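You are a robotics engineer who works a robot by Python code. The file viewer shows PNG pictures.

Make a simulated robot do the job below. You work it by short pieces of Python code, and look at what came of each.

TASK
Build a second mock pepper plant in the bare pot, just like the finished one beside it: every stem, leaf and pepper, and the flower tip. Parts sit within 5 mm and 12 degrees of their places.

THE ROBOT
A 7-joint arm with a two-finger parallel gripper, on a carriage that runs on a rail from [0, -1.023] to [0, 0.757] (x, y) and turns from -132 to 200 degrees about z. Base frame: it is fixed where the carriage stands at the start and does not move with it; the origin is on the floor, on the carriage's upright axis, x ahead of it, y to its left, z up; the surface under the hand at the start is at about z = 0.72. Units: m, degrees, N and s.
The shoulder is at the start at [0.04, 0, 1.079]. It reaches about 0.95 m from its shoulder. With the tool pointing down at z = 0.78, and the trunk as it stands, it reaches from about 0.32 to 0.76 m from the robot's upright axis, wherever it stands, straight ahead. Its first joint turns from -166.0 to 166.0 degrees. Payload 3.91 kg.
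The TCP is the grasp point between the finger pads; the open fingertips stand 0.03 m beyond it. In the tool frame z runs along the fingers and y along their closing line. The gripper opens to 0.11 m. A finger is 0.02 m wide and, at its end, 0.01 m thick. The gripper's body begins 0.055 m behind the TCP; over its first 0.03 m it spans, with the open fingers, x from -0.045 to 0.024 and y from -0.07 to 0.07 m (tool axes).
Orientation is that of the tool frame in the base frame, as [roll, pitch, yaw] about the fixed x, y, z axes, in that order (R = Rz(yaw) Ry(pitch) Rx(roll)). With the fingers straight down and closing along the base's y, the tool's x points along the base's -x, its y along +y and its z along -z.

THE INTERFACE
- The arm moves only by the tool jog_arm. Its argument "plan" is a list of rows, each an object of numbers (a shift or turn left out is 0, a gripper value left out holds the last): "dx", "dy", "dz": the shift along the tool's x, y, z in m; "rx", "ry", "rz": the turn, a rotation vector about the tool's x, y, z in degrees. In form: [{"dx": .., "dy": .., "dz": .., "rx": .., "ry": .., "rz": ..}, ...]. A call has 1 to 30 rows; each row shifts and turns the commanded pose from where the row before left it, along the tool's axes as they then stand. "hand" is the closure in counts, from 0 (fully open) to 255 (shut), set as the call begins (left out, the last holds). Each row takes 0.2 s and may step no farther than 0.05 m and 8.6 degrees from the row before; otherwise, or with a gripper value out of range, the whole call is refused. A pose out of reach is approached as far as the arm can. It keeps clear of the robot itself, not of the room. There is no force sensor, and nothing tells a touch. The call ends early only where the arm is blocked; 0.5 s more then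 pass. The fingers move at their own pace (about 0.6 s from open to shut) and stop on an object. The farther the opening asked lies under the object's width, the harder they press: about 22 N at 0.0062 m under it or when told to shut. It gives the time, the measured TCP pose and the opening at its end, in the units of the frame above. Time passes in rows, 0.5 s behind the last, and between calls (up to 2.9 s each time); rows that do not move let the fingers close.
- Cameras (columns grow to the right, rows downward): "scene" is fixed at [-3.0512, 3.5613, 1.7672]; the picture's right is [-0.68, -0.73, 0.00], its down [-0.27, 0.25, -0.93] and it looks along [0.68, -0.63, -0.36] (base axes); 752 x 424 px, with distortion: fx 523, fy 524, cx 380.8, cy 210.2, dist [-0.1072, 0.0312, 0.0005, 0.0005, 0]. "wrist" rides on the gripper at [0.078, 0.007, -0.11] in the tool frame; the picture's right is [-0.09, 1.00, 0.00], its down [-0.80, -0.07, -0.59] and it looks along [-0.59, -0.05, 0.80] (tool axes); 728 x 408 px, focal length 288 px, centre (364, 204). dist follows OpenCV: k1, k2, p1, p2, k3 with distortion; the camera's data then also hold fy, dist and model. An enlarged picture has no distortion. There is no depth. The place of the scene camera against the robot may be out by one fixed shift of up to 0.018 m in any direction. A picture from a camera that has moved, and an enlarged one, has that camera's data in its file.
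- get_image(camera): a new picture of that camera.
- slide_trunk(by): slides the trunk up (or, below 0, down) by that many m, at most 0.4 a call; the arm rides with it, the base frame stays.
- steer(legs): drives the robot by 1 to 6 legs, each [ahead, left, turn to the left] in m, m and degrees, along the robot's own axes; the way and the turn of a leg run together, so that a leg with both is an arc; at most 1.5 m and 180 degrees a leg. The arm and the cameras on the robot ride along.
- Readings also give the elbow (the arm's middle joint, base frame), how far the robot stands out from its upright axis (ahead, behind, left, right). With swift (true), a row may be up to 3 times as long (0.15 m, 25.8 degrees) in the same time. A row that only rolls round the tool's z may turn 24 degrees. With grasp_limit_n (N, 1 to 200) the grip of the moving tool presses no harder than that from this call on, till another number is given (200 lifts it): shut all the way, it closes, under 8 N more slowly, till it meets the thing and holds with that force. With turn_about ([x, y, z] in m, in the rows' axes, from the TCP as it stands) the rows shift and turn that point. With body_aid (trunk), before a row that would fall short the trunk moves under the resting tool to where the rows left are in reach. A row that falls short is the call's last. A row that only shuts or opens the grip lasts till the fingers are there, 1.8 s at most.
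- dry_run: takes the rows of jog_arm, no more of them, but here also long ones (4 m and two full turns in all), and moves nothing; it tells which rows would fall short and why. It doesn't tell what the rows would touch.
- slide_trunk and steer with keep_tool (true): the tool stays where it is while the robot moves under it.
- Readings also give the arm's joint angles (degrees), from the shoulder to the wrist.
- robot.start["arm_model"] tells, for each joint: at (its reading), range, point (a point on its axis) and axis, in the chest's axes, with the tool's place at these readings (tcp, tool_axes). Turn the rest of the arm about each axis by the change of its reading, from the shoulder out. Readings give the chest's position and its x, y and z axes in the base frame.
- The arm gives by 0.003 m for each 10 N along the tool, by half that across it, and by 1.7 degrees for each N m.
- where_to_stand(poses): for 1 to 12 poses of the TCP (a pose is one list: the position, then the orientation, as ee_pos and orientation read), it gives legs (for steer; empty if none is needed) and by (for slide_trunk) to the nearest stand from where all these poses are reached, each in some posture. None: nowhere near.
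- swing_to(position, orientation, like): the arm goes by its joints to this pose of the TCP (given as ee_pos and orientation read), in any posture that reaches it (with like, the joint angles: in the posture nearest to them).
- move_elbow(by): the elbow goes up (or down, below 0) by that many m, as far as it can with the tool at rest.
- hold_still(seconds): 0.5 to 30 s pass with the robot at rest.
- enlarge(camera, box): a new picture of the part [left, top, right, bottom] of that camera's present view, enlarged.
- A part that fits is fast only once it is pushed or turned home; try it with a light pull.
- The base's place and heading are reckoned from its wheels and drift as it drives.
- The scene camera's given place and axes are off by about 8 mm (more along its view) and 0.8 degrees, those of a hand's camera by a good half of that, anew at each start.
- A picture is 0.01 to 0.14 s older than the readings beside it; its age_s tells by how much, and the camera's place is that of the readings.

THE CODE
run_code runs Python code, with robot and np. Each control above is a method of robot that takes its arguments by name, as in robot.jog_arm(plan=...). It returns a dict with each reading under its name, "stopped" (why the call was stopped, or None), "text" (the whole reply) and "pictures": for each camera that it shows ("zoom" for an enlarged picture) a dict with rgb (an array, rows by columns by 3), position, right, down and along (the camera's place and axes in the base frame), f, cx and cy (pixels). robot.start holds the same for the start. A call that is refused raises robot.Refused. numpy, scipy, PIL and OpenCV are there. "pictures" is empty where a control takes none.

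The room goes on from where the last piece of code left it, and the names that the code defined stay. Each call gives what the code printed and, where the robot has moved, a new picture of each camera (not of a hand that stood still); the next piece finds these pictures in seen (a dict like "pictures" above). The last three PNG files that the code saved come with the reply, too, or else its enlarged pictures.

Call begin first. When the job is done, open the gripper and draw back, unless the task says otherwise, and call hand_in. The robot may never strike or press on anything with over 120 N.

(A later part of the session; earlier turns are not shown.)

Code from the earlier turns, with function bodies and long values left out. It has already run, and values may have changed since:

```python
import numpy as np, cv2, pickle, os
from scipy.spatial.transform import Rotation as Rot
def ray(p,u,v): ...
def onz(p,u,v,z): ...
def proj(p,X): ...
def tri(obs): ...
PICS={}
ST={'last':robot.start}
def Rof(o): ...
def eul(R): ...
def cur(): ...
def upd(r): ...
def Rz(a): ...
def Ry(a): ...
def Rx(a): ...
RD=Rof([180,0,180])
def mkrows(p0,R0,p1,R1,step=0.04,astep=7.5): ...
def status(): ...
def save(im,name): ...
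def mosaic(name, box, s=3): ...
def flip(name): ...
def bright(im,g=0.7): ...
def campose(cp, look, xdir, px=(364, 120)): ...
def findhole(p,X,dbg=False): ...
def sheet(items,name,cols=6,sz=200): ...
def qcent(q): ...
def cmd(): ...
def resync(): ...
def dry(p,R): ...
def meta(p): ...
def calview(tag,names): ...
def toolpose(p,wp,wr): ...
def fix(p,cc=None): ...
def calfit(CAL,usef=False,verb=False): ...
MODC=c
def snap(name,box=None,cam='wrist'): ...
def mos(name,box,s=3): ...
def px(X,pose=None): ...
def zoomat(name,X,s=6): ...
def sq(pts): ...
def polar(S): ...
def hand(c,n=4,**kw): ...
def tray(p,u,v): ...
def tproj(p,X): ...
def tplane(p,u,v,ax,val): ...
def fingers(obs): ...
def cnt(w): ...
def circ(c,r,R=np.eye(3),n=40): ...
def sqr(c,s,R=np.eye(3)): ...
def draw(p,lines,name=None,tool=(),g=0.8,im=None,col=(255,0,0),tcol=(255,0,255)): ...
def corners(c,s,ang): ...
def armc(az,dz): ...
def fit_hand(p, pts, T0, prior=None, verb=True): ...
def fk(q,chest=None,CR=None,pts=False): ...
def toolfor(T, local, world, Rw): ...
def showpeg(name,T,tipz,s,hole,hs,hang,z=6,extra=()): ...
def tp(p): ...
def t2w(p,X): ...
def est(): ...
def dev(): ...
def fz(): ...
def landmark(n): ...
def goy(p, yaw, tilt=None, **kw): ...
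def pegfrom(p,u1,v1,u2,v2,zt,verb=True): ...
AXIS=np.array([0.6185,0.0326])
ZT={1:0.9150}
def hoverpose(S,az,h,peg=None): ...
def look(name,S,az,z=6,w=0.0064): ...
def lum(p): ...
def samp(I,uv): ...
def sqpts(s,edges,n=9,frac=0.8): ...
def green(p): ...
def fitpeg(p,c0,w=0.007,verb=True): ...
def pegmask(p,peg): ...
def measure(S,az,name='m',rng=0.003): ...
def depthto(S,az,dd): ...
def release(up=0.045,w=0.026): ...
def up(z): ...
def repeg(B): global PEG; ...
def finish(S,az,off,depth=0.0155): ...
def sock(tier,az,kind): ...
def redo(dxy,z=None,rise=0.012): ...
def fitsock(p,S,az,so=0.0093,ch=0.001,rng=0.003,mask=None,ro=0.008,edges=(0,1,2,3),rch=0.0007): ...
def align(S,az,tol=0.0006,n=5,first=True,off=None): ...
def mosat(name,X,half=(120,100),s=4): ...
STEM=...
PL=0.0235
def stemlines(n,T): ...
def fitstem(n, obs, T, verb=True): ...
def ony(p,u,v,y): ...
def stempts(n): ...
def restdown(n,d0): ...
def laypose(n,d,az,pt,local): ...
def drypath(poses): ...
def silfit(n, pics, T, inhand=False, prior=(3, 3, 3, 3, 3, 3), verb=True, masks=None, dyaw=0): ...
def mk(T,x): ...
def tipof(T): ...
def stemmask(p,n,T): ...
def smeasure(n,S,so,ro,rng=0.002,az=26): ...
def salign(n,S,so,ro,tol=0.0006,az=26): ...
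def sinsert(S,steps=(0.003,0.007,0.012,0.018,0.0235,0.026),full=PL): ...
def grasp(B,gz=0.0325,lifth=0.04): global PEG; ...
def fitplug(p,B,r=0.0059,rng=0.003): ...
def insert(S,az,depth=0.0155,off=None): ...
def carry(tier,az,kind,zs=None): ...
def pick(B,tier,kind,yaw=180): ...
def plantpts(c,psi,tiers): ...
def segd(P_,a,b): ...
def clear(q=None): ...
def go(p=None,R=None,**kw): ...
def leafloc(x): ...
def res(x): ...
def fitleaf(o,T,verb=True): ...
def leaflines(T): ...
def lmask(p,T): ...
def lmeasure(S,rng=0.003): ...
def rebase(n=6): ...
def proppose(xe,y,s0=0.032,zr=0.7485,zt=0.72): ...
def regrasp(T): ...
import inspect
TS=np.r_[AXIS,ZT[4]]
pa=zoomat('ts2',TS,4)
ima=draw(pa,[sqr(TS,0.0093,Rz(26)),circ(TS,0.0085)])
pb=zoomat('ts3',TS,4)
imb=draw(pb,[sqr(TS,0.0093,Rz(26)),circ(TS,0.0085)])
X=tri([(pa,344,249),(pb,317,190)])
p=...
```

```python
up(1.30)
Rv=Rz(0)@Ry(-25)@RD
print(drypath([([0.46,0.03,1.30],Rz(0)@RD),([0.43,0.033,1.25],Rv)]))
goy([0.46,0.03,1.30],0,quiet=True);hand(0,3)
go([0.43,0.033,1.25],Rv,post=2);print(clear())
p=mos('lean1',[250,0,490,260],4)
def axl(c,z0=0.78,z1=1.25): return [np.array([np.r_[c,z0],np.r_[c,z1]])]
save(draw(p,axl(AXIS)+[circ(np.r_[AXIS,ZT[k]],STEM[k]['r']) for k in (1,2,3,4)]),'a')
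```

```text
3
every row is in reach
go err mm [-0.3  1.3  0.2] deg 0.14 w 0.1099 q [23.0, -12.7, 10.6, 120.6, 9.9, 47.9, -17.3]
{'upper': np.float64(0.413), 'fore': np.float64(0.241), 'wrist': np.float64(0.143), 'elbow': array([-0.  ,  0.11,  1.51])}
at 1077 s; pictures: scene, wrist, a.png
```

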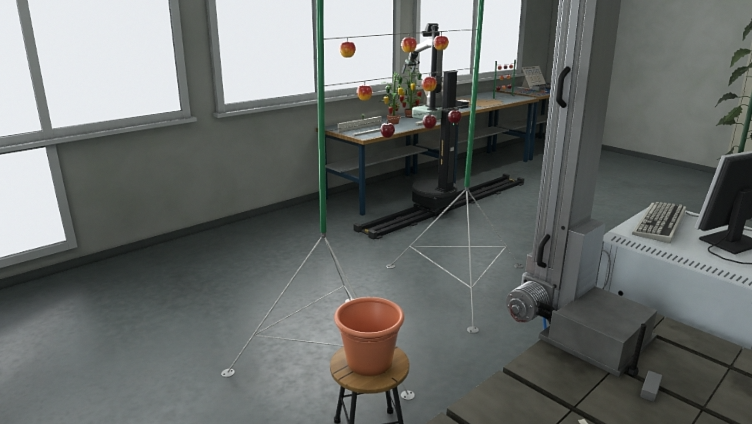

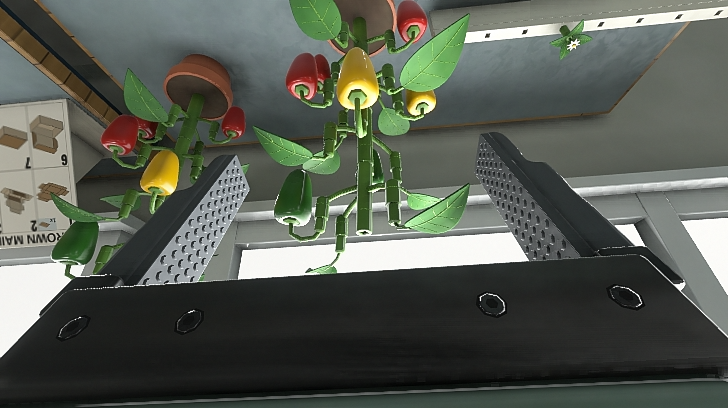

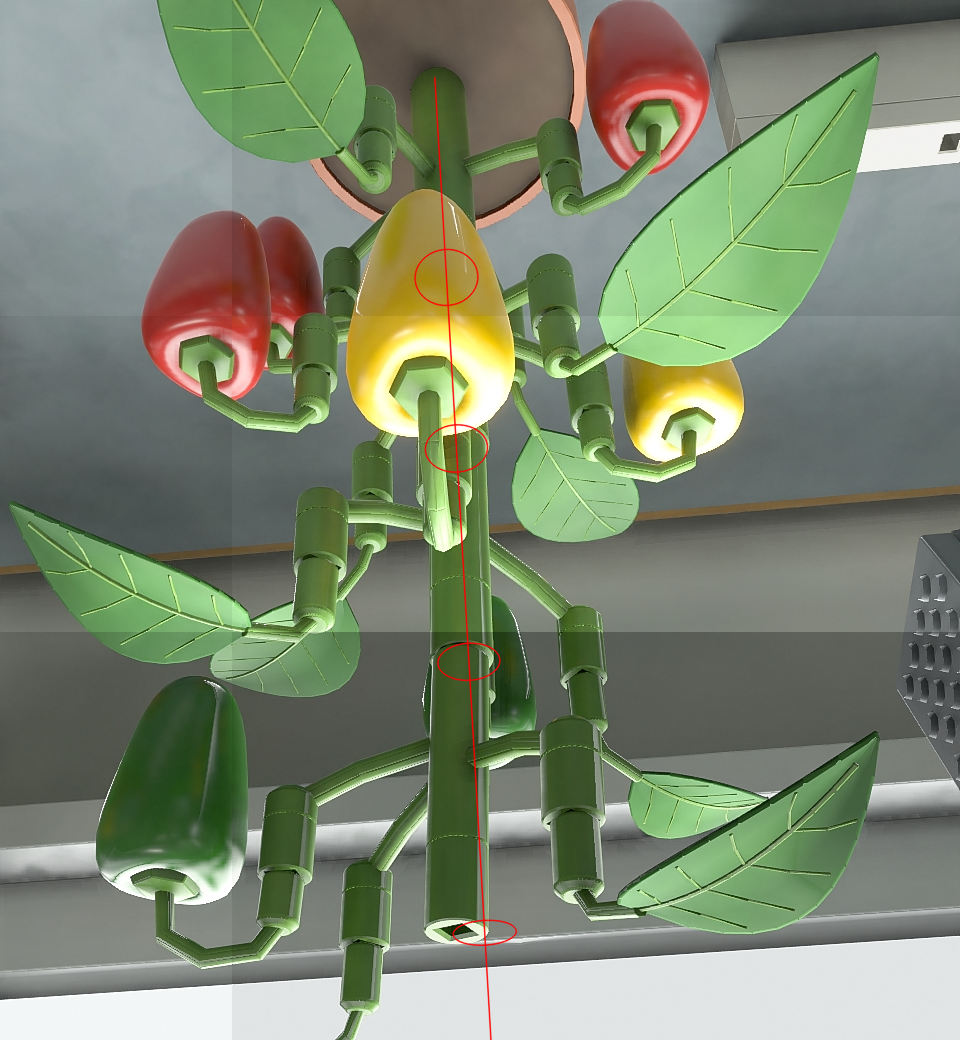

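```python
print(drypath([([0.43,-0.15,1.28],Rv),([0.53,-0.324,1.28],Rv)]))
go([0.43,-0.15,1.28],Rv,quiet=True);go([0.53,-0.324,1.28],Rv,post=2);print(clear())
p=mos('lean2',[250,0,490,270],4)
save(draw(p,axl(MODC)+[circ(np.r_[MODC[:2],ZT[k]],STEM[k]['r']) for k in (1,2,3,4)]),'a')
```

```text
4
every row is in reach
go err mm [-0.1  0.6 -1.7] deg 0.22 w 0.1099 q [41.2, 28.9, -7.5, 64.8, 22.9, 70.5, -51.9]
{'upper': np.float64(0.347), 'fore': np.float64(0.309), 'wrist': np.float64(0.216), 'elbow': array([ 0.2 , -0.06,  1.45])}
at 1081 s; pictures: scene, wrist, a.png
```

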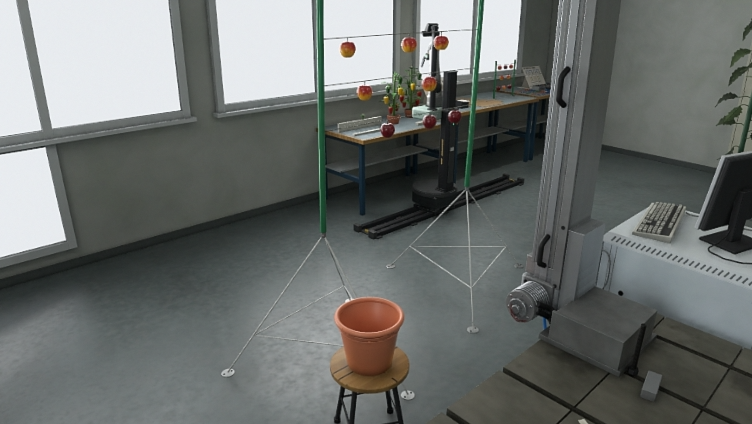

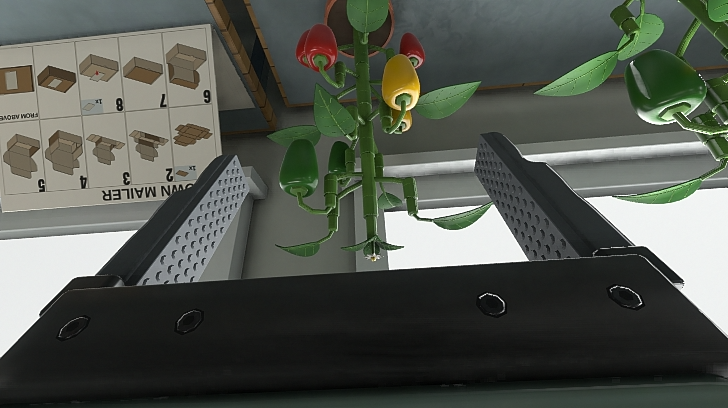

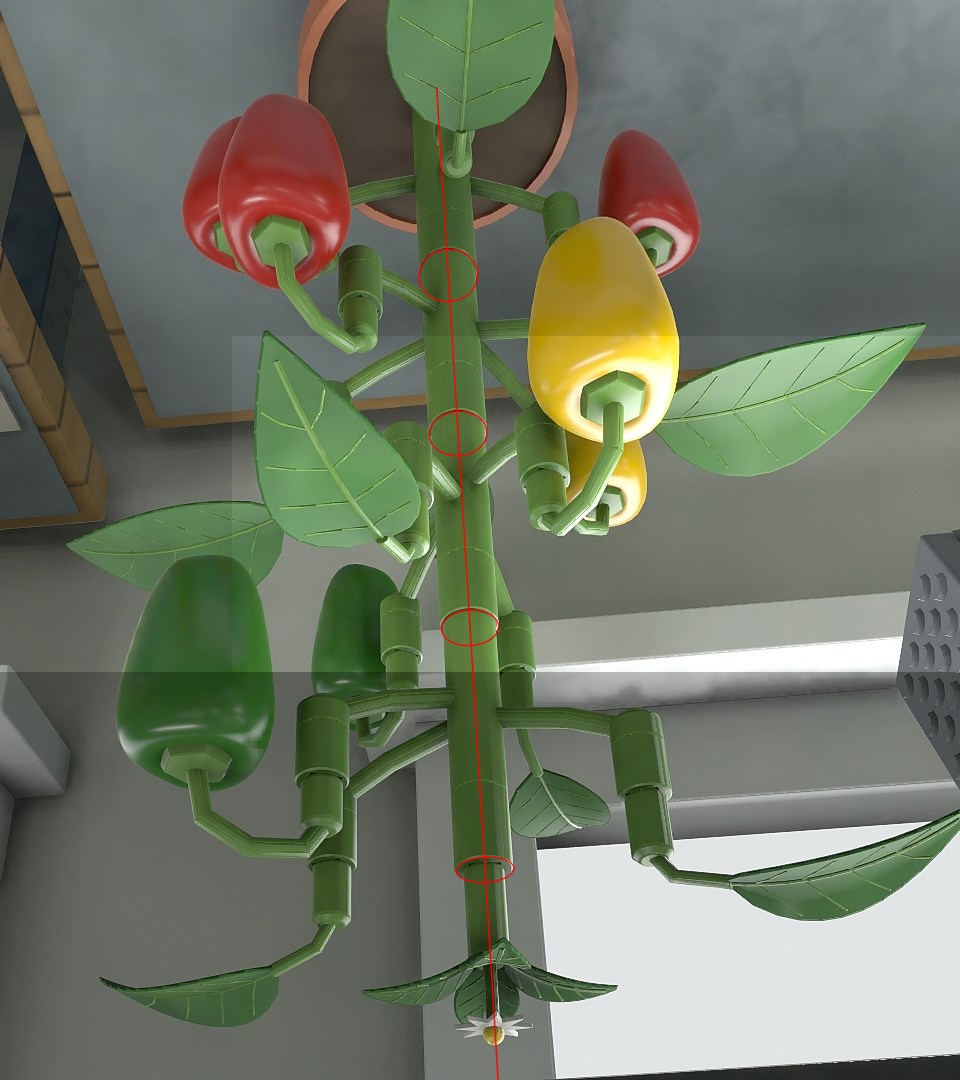

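```python
go([0.43,-0.12,1.30],Rv,quiet=True)
goy([0.44,0.10,1.30],0,quiet=True);hand(cnt(0.028),2)
goy([0.44,0.30,1.20],90,quiet=True)
goy([0.46,0.40,0.98],160,quiet=True);print(clear());status()
TIP=np.array([0.660,0.394,0.7995])
RS=Rz(180)@Ry(80)@RD
pg=TIP+[0,0,0.013]-0.022*RS[:,2];print(pg)
print(drypath([([0.52,0.40,0.93],Rz(170)@Ry(40)@RD),(pg+[-0.06,0,0.04],RS),(pg,RS)]))
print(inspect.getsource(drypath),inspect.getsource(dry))
```

```text
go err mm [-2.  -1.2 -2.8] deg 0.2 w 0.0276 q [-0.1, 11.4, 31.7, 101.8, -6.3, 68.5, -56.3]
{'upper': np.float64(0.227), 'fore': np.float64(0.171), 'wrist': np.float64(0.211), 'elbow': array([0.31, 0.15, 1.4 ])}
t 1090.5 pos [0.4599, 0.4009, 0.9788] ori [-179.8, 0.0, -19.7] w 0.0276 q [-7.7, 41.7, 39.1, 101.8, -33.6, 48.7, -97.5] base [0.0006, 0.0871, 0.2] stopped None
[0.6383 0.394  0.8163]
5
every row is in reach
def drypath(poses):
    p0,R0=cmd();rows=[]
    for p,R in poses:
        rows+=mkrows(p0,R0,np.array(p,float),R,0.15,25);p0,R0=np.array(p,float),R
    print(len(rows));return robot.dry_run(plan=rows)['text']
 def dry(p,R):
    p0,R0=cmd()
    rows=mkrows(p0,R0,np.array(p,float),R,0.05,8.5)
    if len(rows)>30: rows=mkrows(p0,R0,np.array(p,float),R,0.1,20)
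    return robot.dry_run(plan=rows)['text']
at 1090 s; pictures: scene, wrist
```

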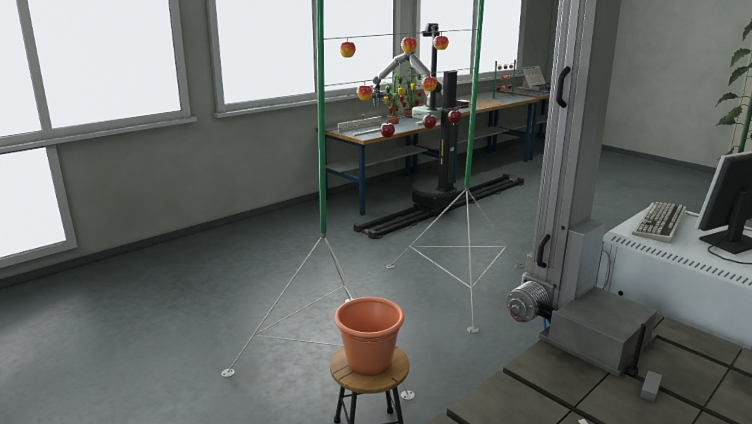

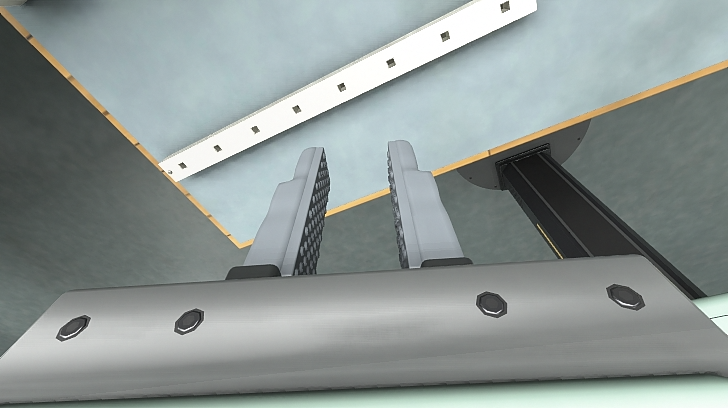

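```python
go([0.53,0.40,0.93],Rz(170)@Ry(40)@RD);print(clear())
go(pg+[-0.05,0,0.05],RS,post=2);print(clear());ST['yaw']=180
a=snap('a');b=zoomat('tipa',TIP+[0,0,0.025],3)
def tiplines(B,R=np.eye(3)): return [B+L@R.T for L in (circ([0,0,0.0005],0.006),circ([0,0,0.027],0.006),sqr([0,0,-0.0155],0.007),sqr([0,0,0],0.007))]
save(np.vstack([draw(a,tiplines(TIP)),draw(b,tiplines(TIP)[:2]+[sqr(TIP,0.0093)])]),'a')
```

```text
go err mm [ 0.7 -0.4 -0.6] deg 0.1 w 0.0276 q [-38.0, 43.3, 5.9, 108.4, -89.5, 34.1, -47.9]
{'upper': np.float64(0.281), 'fore': np.float64(0.241), 'wrist': np.float64(0.213), 'elbow': array([0.26, 0.27, 1.38])}
go err mm [-0.  -0.5 -1.4] deg 0.36 w 0.0276 q [-45.8, 66.6, -5.3, 103.8, -134.7, 69.4, -3.6]
{'upper': np.float64(0.257), 'fore': np.float64(0.22), 'wrist': np.float64(0.222), 'elbow': array([0.29, 0.35, 1.25])}
at 1094 s; pictures: scene, wrist, a.png
```

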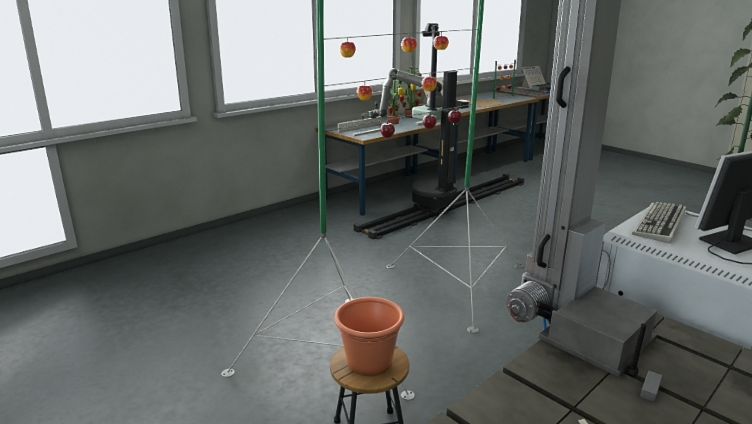

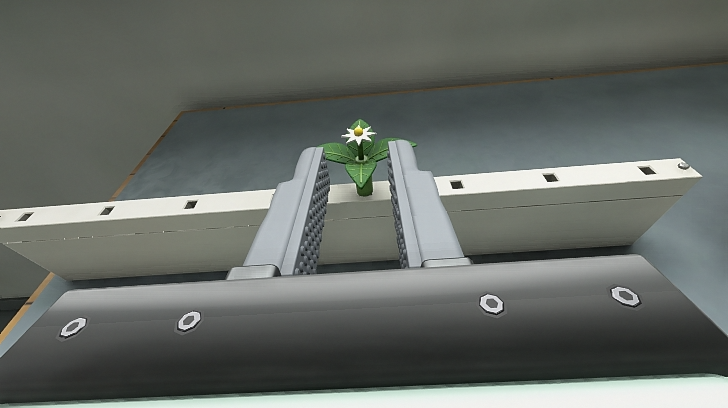

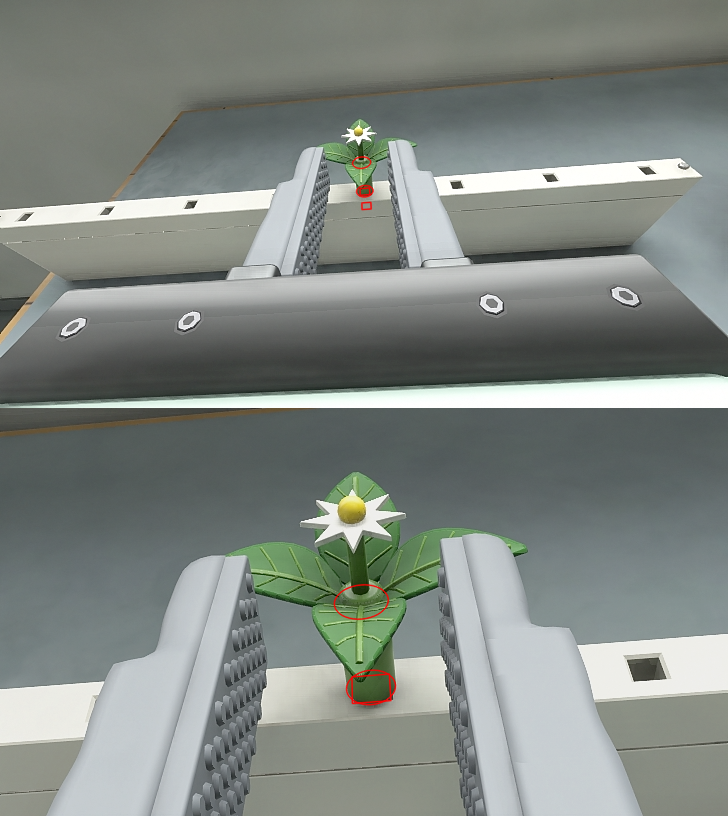

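```python
pg=TIP+[-0.0002,0.0002,0.0145]-0.021*RS[:,2]
go(pg+[-0.05,0,0.001],RS,step=0.02,post=1);print(dev(),clear())
b0=zoomat('tipb',TIP+[0,0,0.015],4)
go(pg+[-0.02,0,0.0005],RS,step=0.01,post=1);print(dev())
b1=zoomat('tipc',TIP+[0,0,0.012],4)
save(np.vstack([draw(b,tiplines(TIP)[:2]+[sqr(TIP,0.0093)]) for b in (b0,b1)]),'a')
```

```text
go err mm [ 0.3 -1.4 -0.5] deg 0.21 w 0.0276 q [-45.7, 73.8, -5.2, 98.4, -134.6, 70.9, -2.0]
[-0.  -1.1 -0.1] {'upper': np.float64(0.253), 'fore': np.float64(0.222), 'wrist': np.float64(0.222), 'elbow': array([0.3 , 0.36, 1.2 ])}
go err mm [ 0.4 -0.7 -1. ] deg 0.21 w 0.0276 q [-44.0, 74.8, -6.3, 93.8, -135.7, 67.5, -3.4]
[ 0.4 -0.8  0.1]
at 1096 s; pictures: scene, wrist, a.png
```

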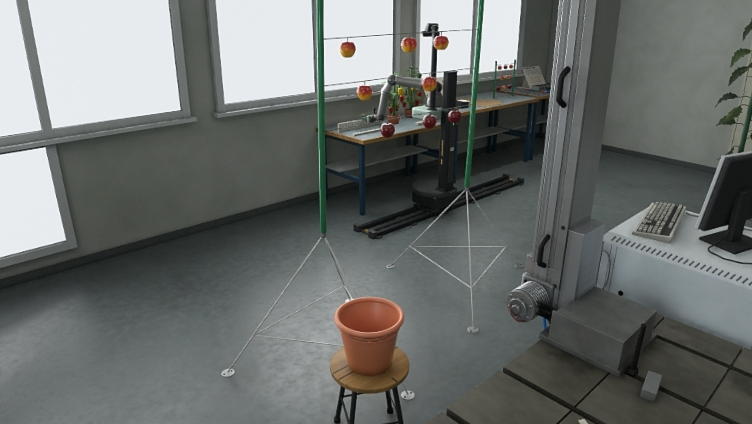

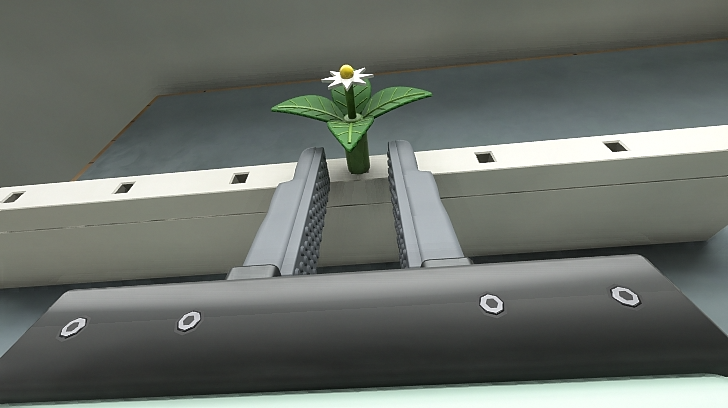

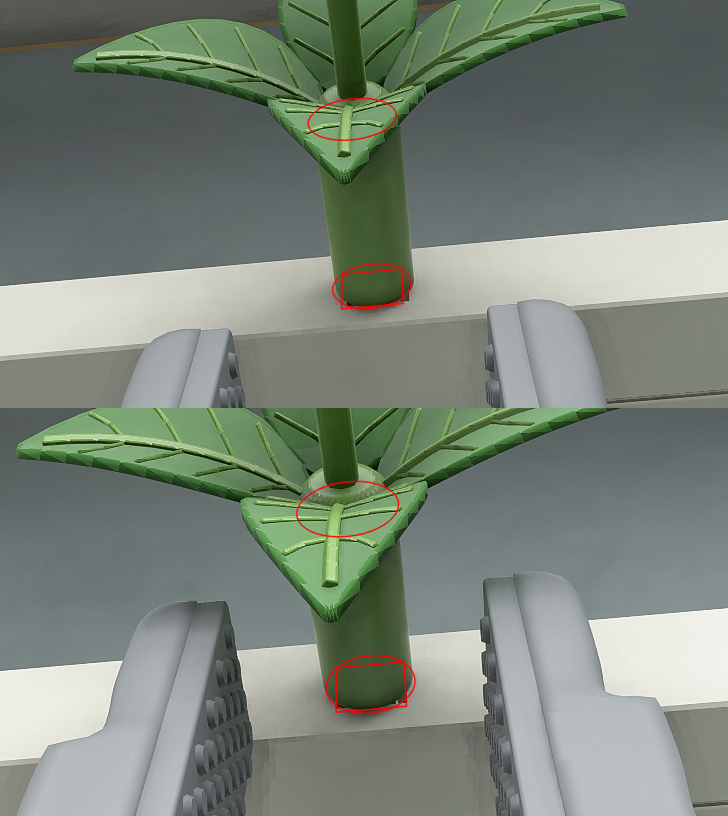

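```python
go(pg+[0,0.0004,0],RS,step=0.007,post=1);print(dev())
pre=zoomat('pre',TIP+[0,0,0.008],4)
hand(cnt(0.016),3);w=hand(255,5);print('w',w)
post=zoomat('post',TIP+[0,0,0.008],4)
t_,R_=tp(post);INH=(R_.T@(TIP-t_),R_.T@np.eye(3));print(INH[0])
go(cmd()[0]+[0,0,0.008],step=0.004,quiet=True);print('lifting',dev())
go(cmd()[0]+[0,0,0.032],step=0.008,post=1,quiet=True);print('lifted',dev(),ST['last']['gripper_width'])
lift=zoomat('lift',est()+cur()[1]@(INH[0]+INH[1]@[0,0,-0.003]),6)
save(np.vstack([np.hstack([bright(pre,.8),bright(post,.8)]),np.hstack([bright(lift,.8),draw(lift,[],tool=tiplines(INH[0],INH[1]))])]),'a')
```

```text
go err mm [-0.2  0.  -1.7] deg 0.21 w 0.0276 q [-43.0, 75.7, -7.0, 90.6, -136.3, 65.3, -4.4]
[-0.3 -0.5 -0.3]
w 0.0109
[-0.0134  0.0003  0.0241]
lifting [-0.5 -0.9  0.4]
lifted [-0.5 -0.7  0.2] 0.0109
at 1102 s; pictures: scene, wrist, a.png
```

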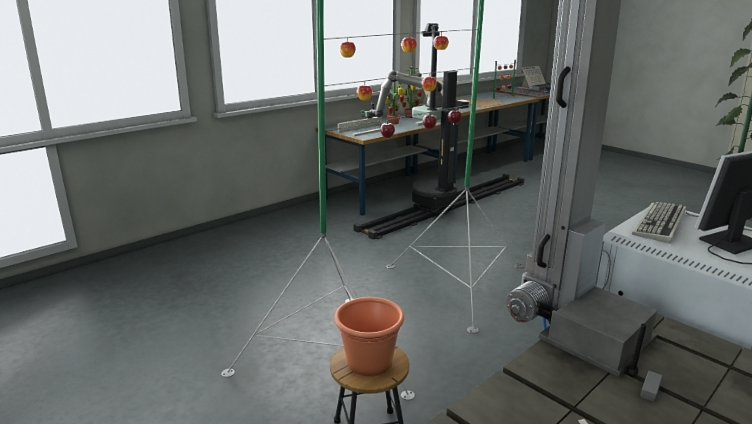

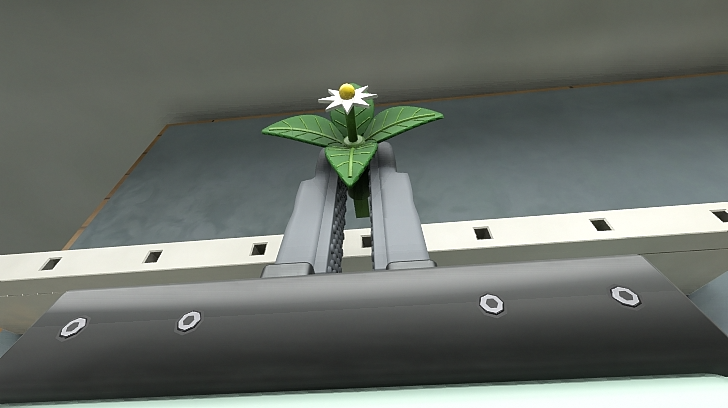

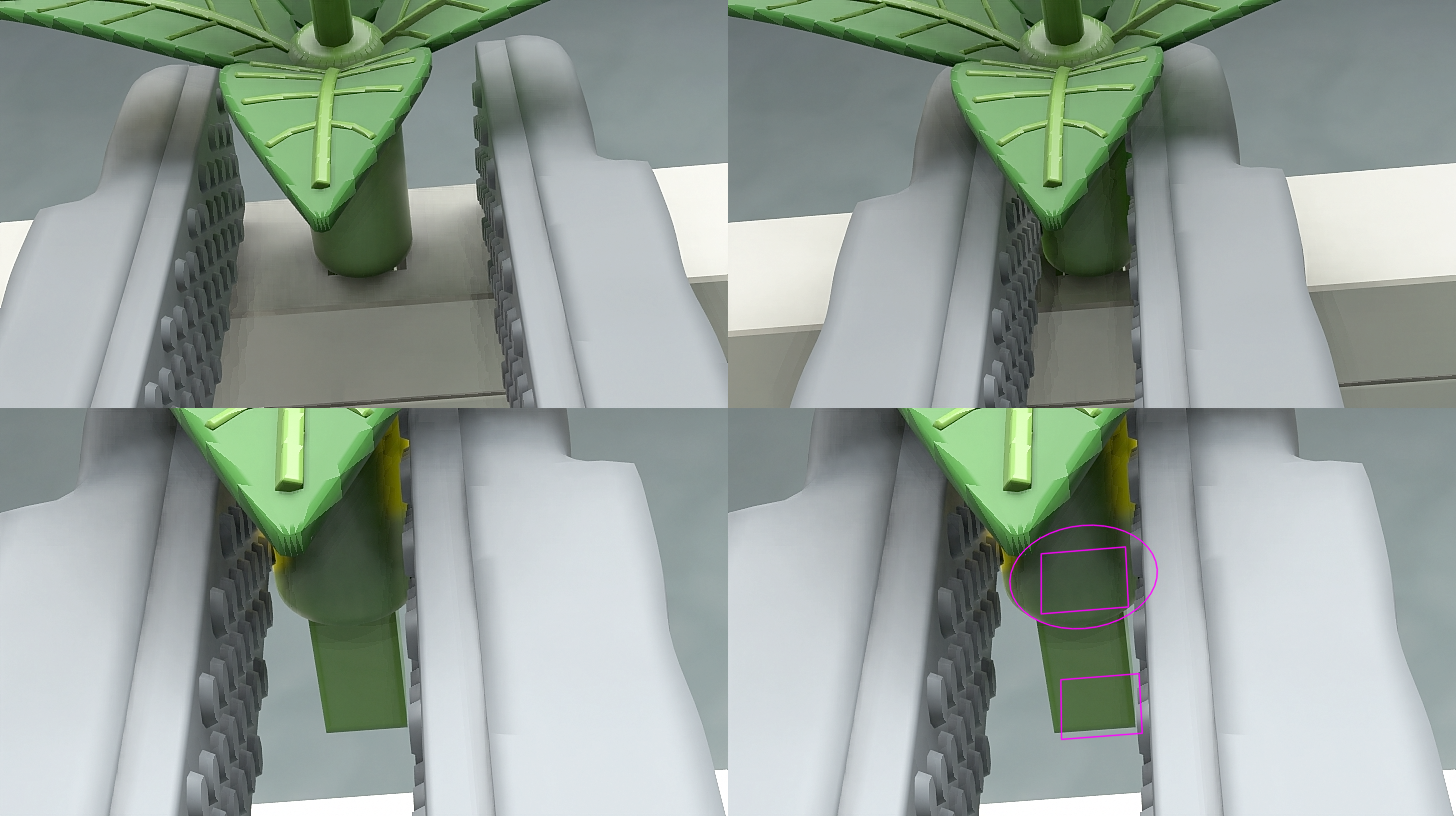

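```python
INH=(INH[0]+INH[1]@[0.0007,0,0]+[0,-0.0005,0],INH[1])
TSm=np.array([0.6182,0.0246,1.1847])
def tiltR(deg,az=-88): 
    ax=np.array([-np.sin(np.radians(az)),np.cos(np.radians(az)),0]);return Rot.from_rotvec(ax*np.radians(deg)).as_matrix()
Rw=tiltR(3.0)@Rz(26);print(Rw[:,2])
def tpose(S,h,Rw): return toolfor(INH,[0,0,-0.0155],S+h*Rw[:,2],Rw)
ph,Rh=tpose(TSm,0.05,Rw);print(ph,eul(Rh))
path=[([0.60,0.38,1.05],RS),([0.58,0.30,1.28],RS),([0.58,0.10,1.28],Rh),(ph,Rh),tpose(TSm,-0.016,Rw)]
print(drypath(path))
go(*path[0]);print(clear())
go(*path[1]);print(clear())
```

```text
[ 0.0018 -0.0523  0.9986]
[0.5985 0.0104 1.2669] [-161.7403  -80.7733    7.8715]
8
every row is in reach
go err mm [ 1.3 -0.7 -0.4] deg 0.39 w 0.0109 q [-45.5, 41.0, -8.0, 114.4, -134.0, 58.1, -13.8]
{'upper': np.float64(0.307), 'fore': np.float64(0.211), 'wrist': np.float64(0.185), 'elbow': array([0.24, 0.28, 1.4 ])}
go err mm [-0.1 -0.5 -2. ] deg 0.27 w 0.0109 q [-43.2, 8.3, -12.3, 119.5, -125.6, 38.5, -39.3]
{'upper': np.float64(0.389), 'fore': np.float64(0.203), 'wrist': np.float64(0.157), 'elbow': array([0.11, 0.15, 1.5 ])}
at 1105 s; pictures: scene, wrist
```

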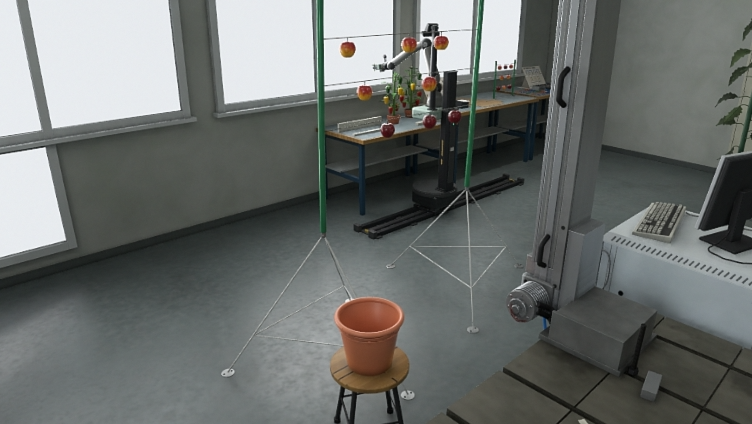

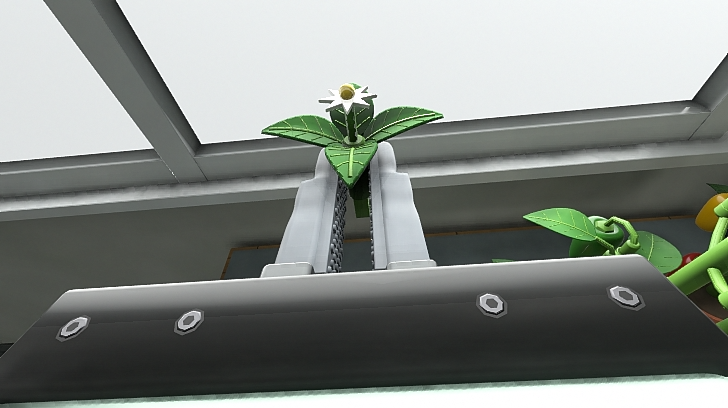

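```python
go(*path[2]);print(clear())
go(*path[3],post=1);print(clear());ST['yaw']=206
go(*tpose(TSm,0.014,Rw),step=0.012,post=1);print(dev(),clear())
a=snap('a');b=zoomat('b',TSm+[0,0,0.008],6)
save(np.vstack([bright(b,.8),draw(b,[sqr(TSm,0.0093,Rw),TSm+circ([0,0,0],0.0085)@Rw.T],tool=tiplines(INH[0],INH[1]))]),'a')
```

```text
go err mm [-1.3 -1.3 -1.5] deg 0.44 w 0.0109 q [79.4, 67.5, 107.7, 125.4, -130.1, 24.9, -107.3]
{'upper': np.float64(0.388), 'fore': np.float64(0.124), 'wrist': np.float64(0.039), 'elbow': array([ 0.14, -0.24,  1.29])}
go err mm [-0.4  0.6  0.9] deg 0.24 w 0.0109 q [87.3, 61.6, 98.9, 118.3, -123.3, 6.2, -113.8]
{'upper': np.float64(0.406), 'fore': np.float64(0.158), 'wrist': np.float64(0.076), 'elbow': array([ 0.09, -0.24,  1.32])}
go err mm [-0.3  0.1 -1.7] deg 0.29 w 0.0109 q [85.4, 70.0, 98.4, 120.9, -129.1, 11.5, -115.3]
[-0.6  0.8 -1.3] {'upper': np.float64(0.4), 'fore': np.float64(0.135), 'wrist': np.float64(0.057), 'elbow': array([ 0.11, -0.26,  1.27])}
at 1112 s; pictures: scene, wrist, a.png
```

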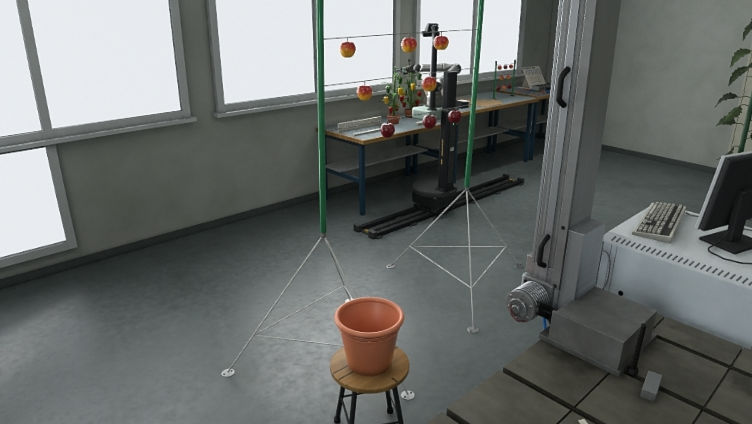

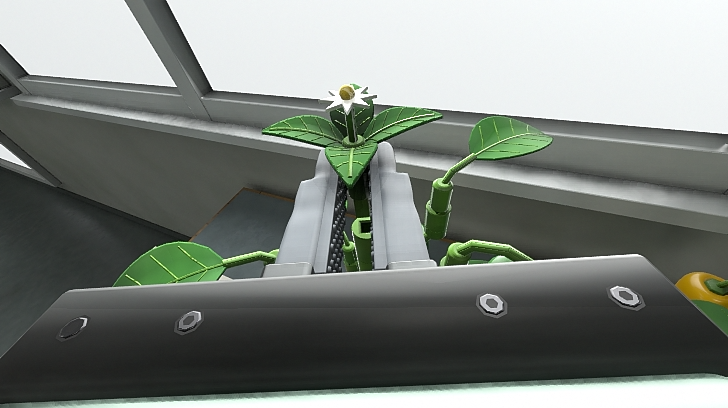

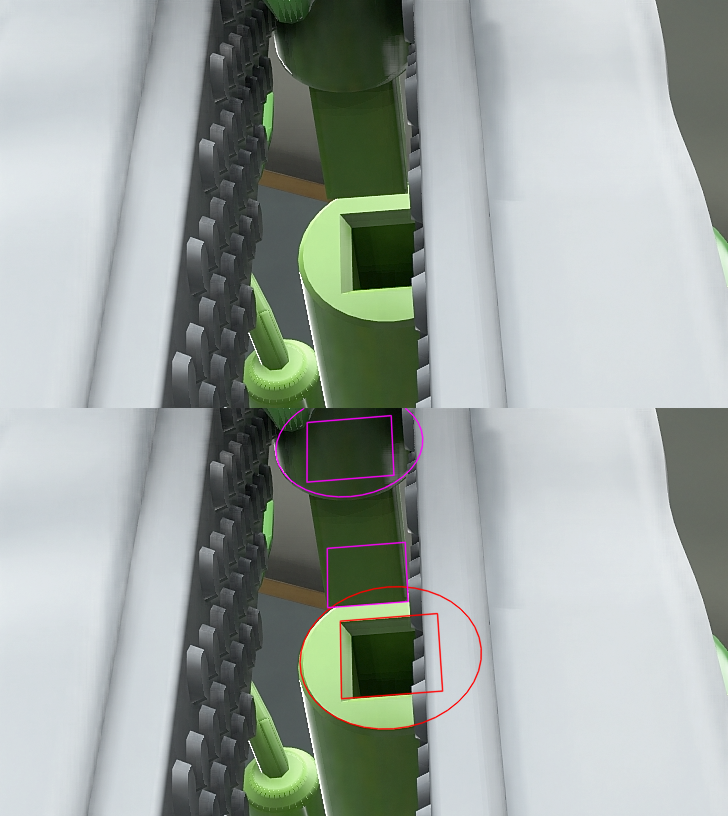

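```python
def toff(p,S):
    o=Rw.T@(S-t2w(p,INH[0]+INH[1]@[0,0,-0.0155]));return o
o=toff(b,TSm);print('sock-peg (part axes)',o*1000)
corr=Rw@np.r_[o[:2]*0.6,0]
p_,R_=tpose(TSm,0.0035,Rw);go(p_+corr,R_,step=0.004,post=2);print(dev(),clear())
b=zoomat('b',TSm+[0,0,0.006],6);print(toff(b,TSm)*1000)
save(np.vstack([bright(b,.7),draw(b,[sqr(TSm,0.0093,Rw),TSm+circ([0,0,0],0.0085)@Rw.T],tool=tiplines(INH[0],INH[1]))]),'a')
```

```text
sock-peg (part axes) [  0.7429  -1.0523 -12.3839]
go err mm [ 1.   0.4 -2.5] deg 0.21 w 0.0109 q [84.9, 71.9, 97.9, 121.2, -130.6, 12.4, -115.7]
[ 0.4  0.7 -1.6] {'upper': np.float64(0.398), 'fore': np.float64(0.127), 'wrist': np.float64(0.054), 'elbow': array([ 0.11, -0.27,  1.26])}
[-0.749  -0.2835 -1.7846]
at 1114 s; pictures: scene, wrist, a.png
```

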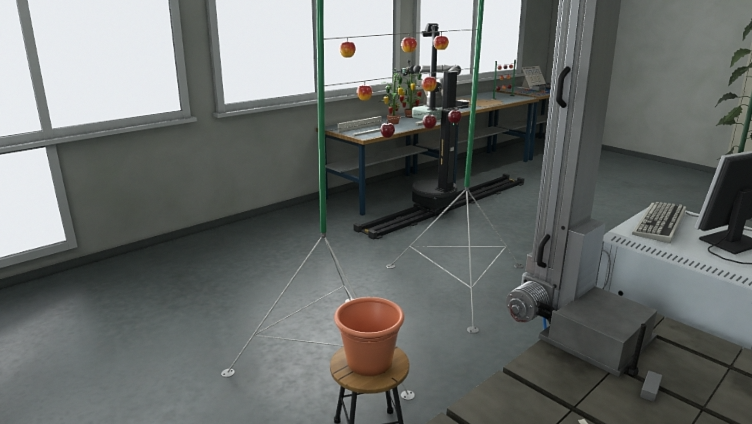

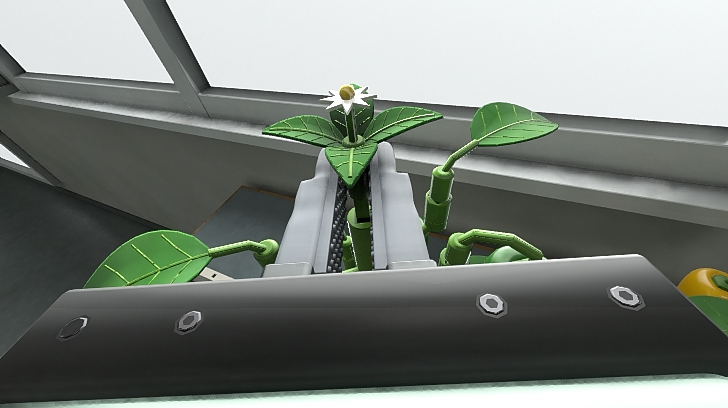

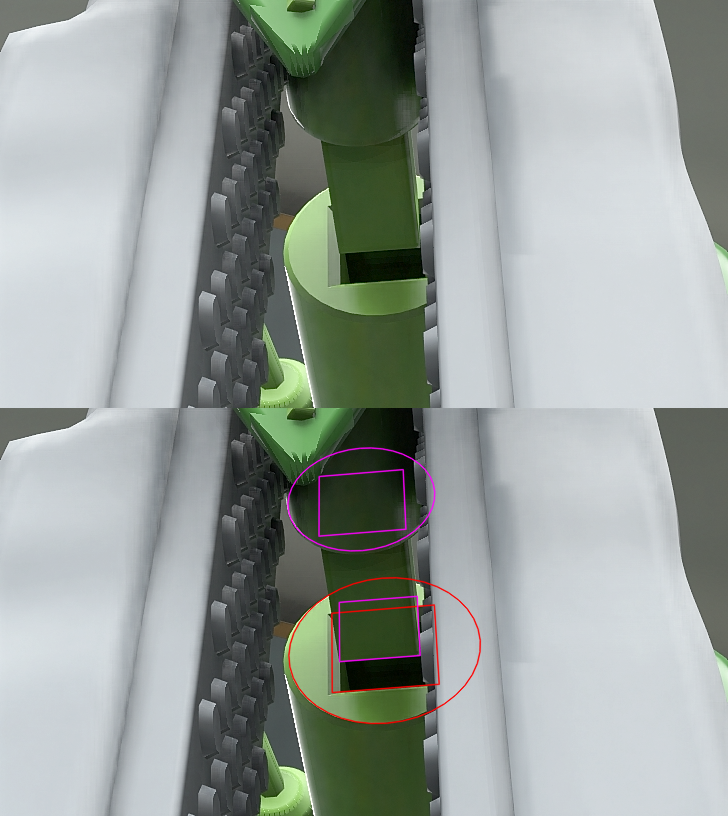

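```python
corr=corr+Rw@[-0.0006,0,0]
ims=[]
for h in (0.002,-0.002,-0.006,-0.010,-0.013):
    p_,R_=tpose(TSm,h,Rw);go(p_+corr,R_,step=0.002,post=1,quiet=True)
    b=zoomat('b',TSm+[0,0,0.004],6);d=dev();o=toff(b,TSm)*1000;print(h,d,o.round(2));ims.append(bright(b,.7)[:,220:500])
    if d[2]>1.8: print('JAM');break
save(np.hstack(ims),'a')
```

```text
0.002 [ 0.4  1.1 -1.4] [-0.37 -0.38 -0.52]
-0.002 [ 0.   0.7 -0.6] [ 0.33 -0.04  2.94]
-0.006 [-0.7  1.1 -1.1] [ 0.59 -0.38  7.43]
-0.01 [-0.5  0.1 -0.6] [ 0.56  0.08 11.07]
-0.013 [-0.2  0.5  0.2] [ 0.43  0.07 13.73]
at 1118 s; pictures: scene, wrist, a.png
```

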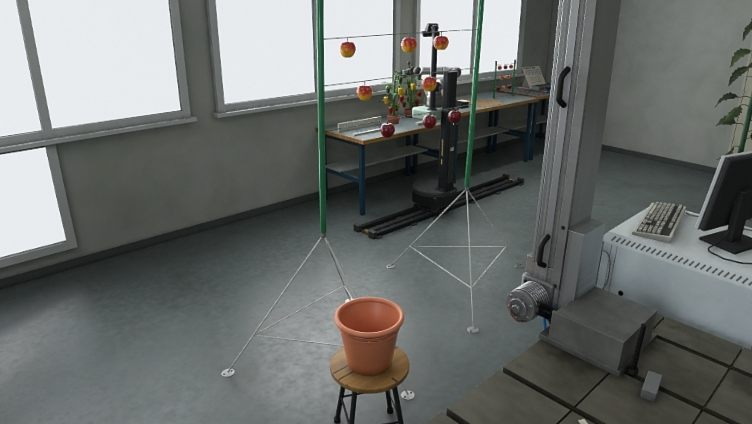

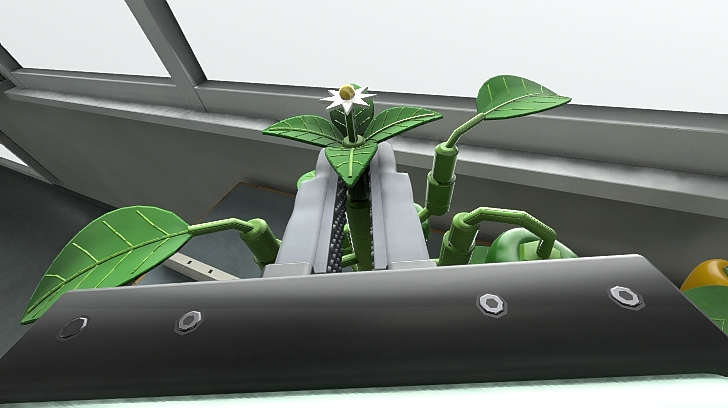

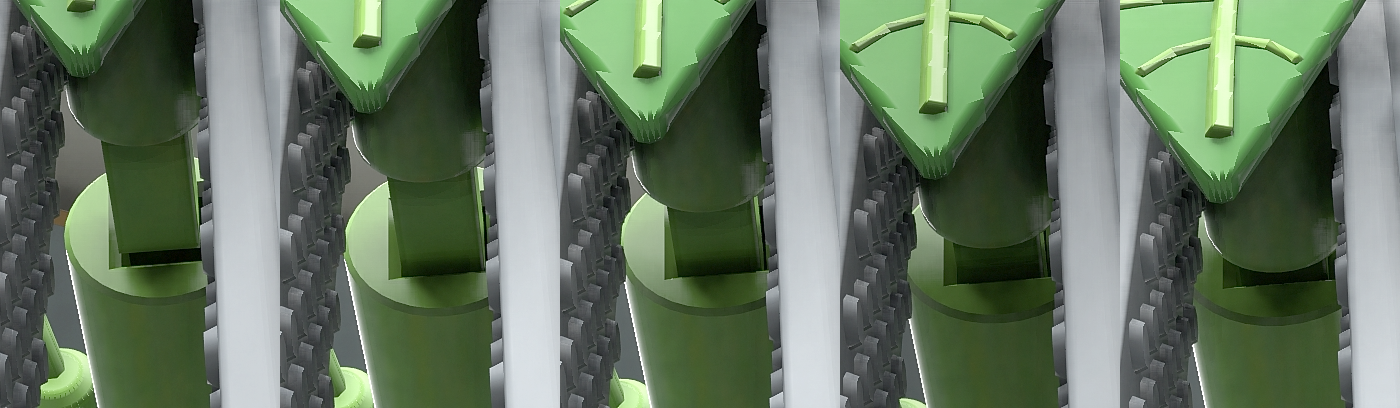

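```python
TSn=np.array([0.6185,0.0322,1.1852]);Rw0=Rw.copy();c0=corr.copy()
for f in (0.25,0.5,0.75,1.0):
    Rw=tiltR(3.0*(1-f))@Rz(26);Sx=TSm+(TSn-TSm)*f
    p_,R_=tpose(Sx,-0.0128,Rw);go(p_+corr,R_,step=0.001,astep=0.4,post=1,quiet=True);print(f,dev())
ims=[]
for h in (-0.015,-0.017,-0.019):
    p_,R_=tpose(TSn,h,Rw);go(p_+corr,R_,step=0.001,post=1,quiet=True)
    b=zoomat('b',TSn+[0,0,0.004],6);d=dev();o=toff(b,TSn)*1000;print(h,d,o.round(2));ims.append(bright(b,.7)[:,220:500])
    if d[2]>2.5: break
save(np.hstack(ims),'a')
```

```text
0.25 [ 0.5  0.3 -0.6]
0.5 [-0.5  0.6 -1.2]
go err mm [ 0.  -0.8 -3. ] deg 0.19 w 0.0109 q [84.0, 74.1, 97.5, 122.6, -133.9, 15.3, -116.6]
0.75 [-0.2 -0.4 -1.7]
1.0 [-0.8 -0.8 -1.2]
-0.015 [-0.7  0.  -0. ] [ 0.54  0.35 15.78]
-0.017 [-0.7 -0.6  0.7] [ 0.88  0.66 16.83]
-0.019 [-0.6 -1.5  2.8] [ 0.91  0.48 17.27]
at 1125 s; pictures: scene, wrist, a.png
```

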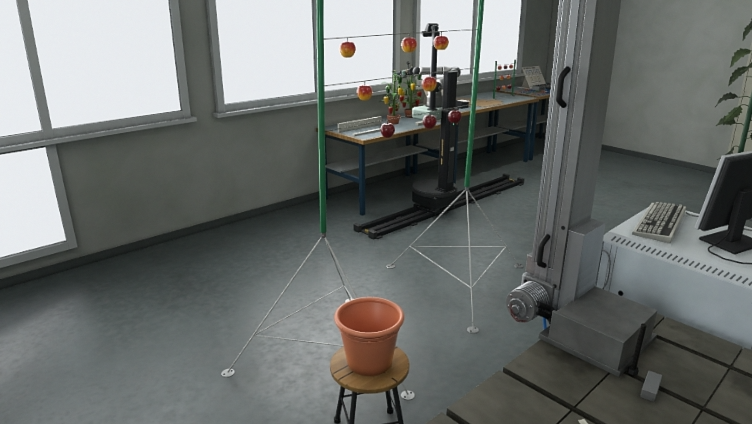

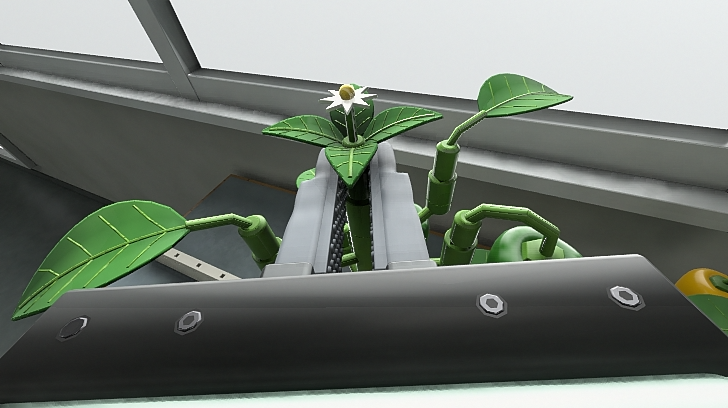

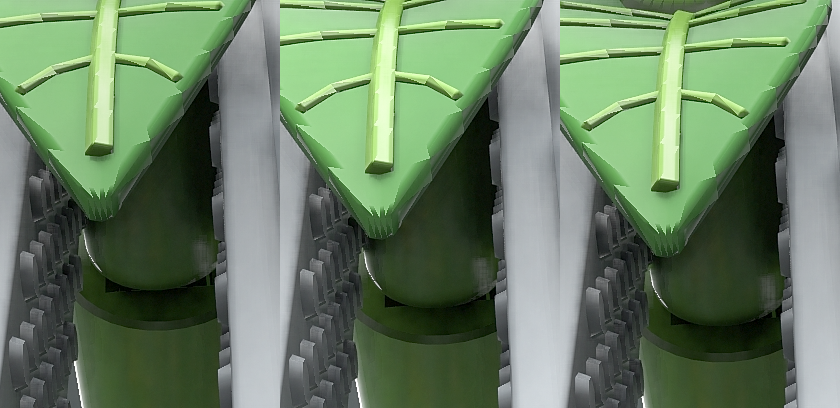

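```python
p_,R_=tpose(TSn,-0.0162,Rw);go(p_+corr,R_,step=0.001,post=2,quiet=True);print(dev())
ims=[]
for w in (0.0140,0.0175,0.021,0.025,0.029,0.034):
    ww=hand(cnt(w),5)
    b=snap('b',[273,75,455,260]);ims.append(bright(b,.8));print(w,ww,dev(),b['rgb'].shape)
save(np.vstack([np.hstack(ims[:3]),np.hstack(ims[3:])]),'a')
```

```text
[-0.4 -1.2  0.2]
0.014 0.0137 [-0.3 -0.8 -1.6] (408, 728, 3)
0.0175 0.0177 [-0.4  0.3 -2. ] (408, 728, 3)
0.021 0.0207 [-0.4  0.3 -2. ] (408, 728, 3)
0.025 0.0247 [-0.4  0.3 -2. ] (408, 728, 3)
0.029 0.0287 [-0.5  0.3 -2. ] (408, 728, 3)
0.034 0.0339 [-0.4  0.3 -2. ] (408, 728, 3)
at 1134 s; pictures: scene, wrist
```

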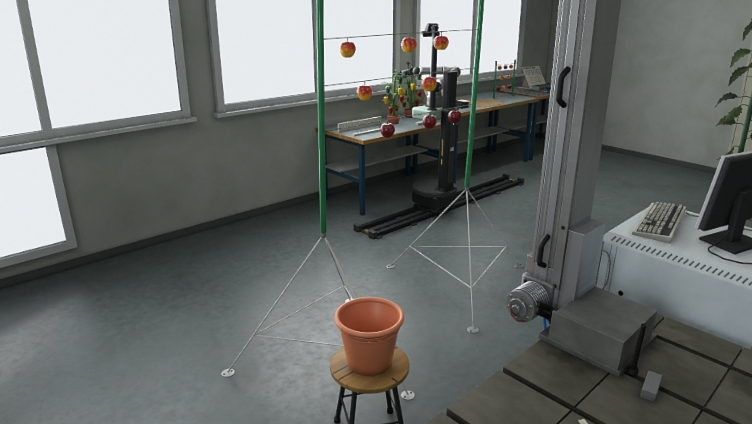

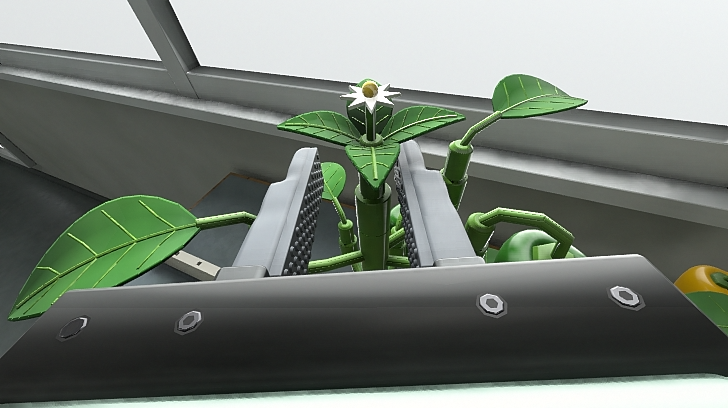

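```python
def fork(x,tilt,step=0.001,post=1,dz=0.0):
    Rw=tiltR(tilt,116)@Rz(26);u=np.array([np.cos(np.radians(116)),np.sin(np.radians(116)),0])
    p_,R_=toolfor(INH,[0,0,0],TSn+x*u+[0,0,0.0012+dz],Rw);go(p_+corr,R_,step=step,astep=0.5,post=post,quiet=True)
ref0=snap('lean_ref0')
fork(0,0)
for w in (0.028,0.023,0.019,0.0155): hand(cnt(w),4)
print(ST['last']['gripper_width'],dev())
ims=[snap('f0')]
for x,tl in ((0.005,0.7),(0.010,1.4),(0.015,2.4)):
    fork(x,tl);print(x,dev());ims.append(snap('f%d'%(x*1000)))
save(np.vstack([np.hstack([bright(i,.8)[40:340] for i in ims[k:k+2]]) for k in (0,2)]),'a')
```

```text
0.0157 [-0.6  0.2 -1.3]
0.005 [ 0.  -0.1 -1.5]
0.01 [ 0.3  0.3 -1.7]
0.015 [-0.4 -0.3 -1.5]
at 1143 s; pictures: scene, wrist, a.png
```

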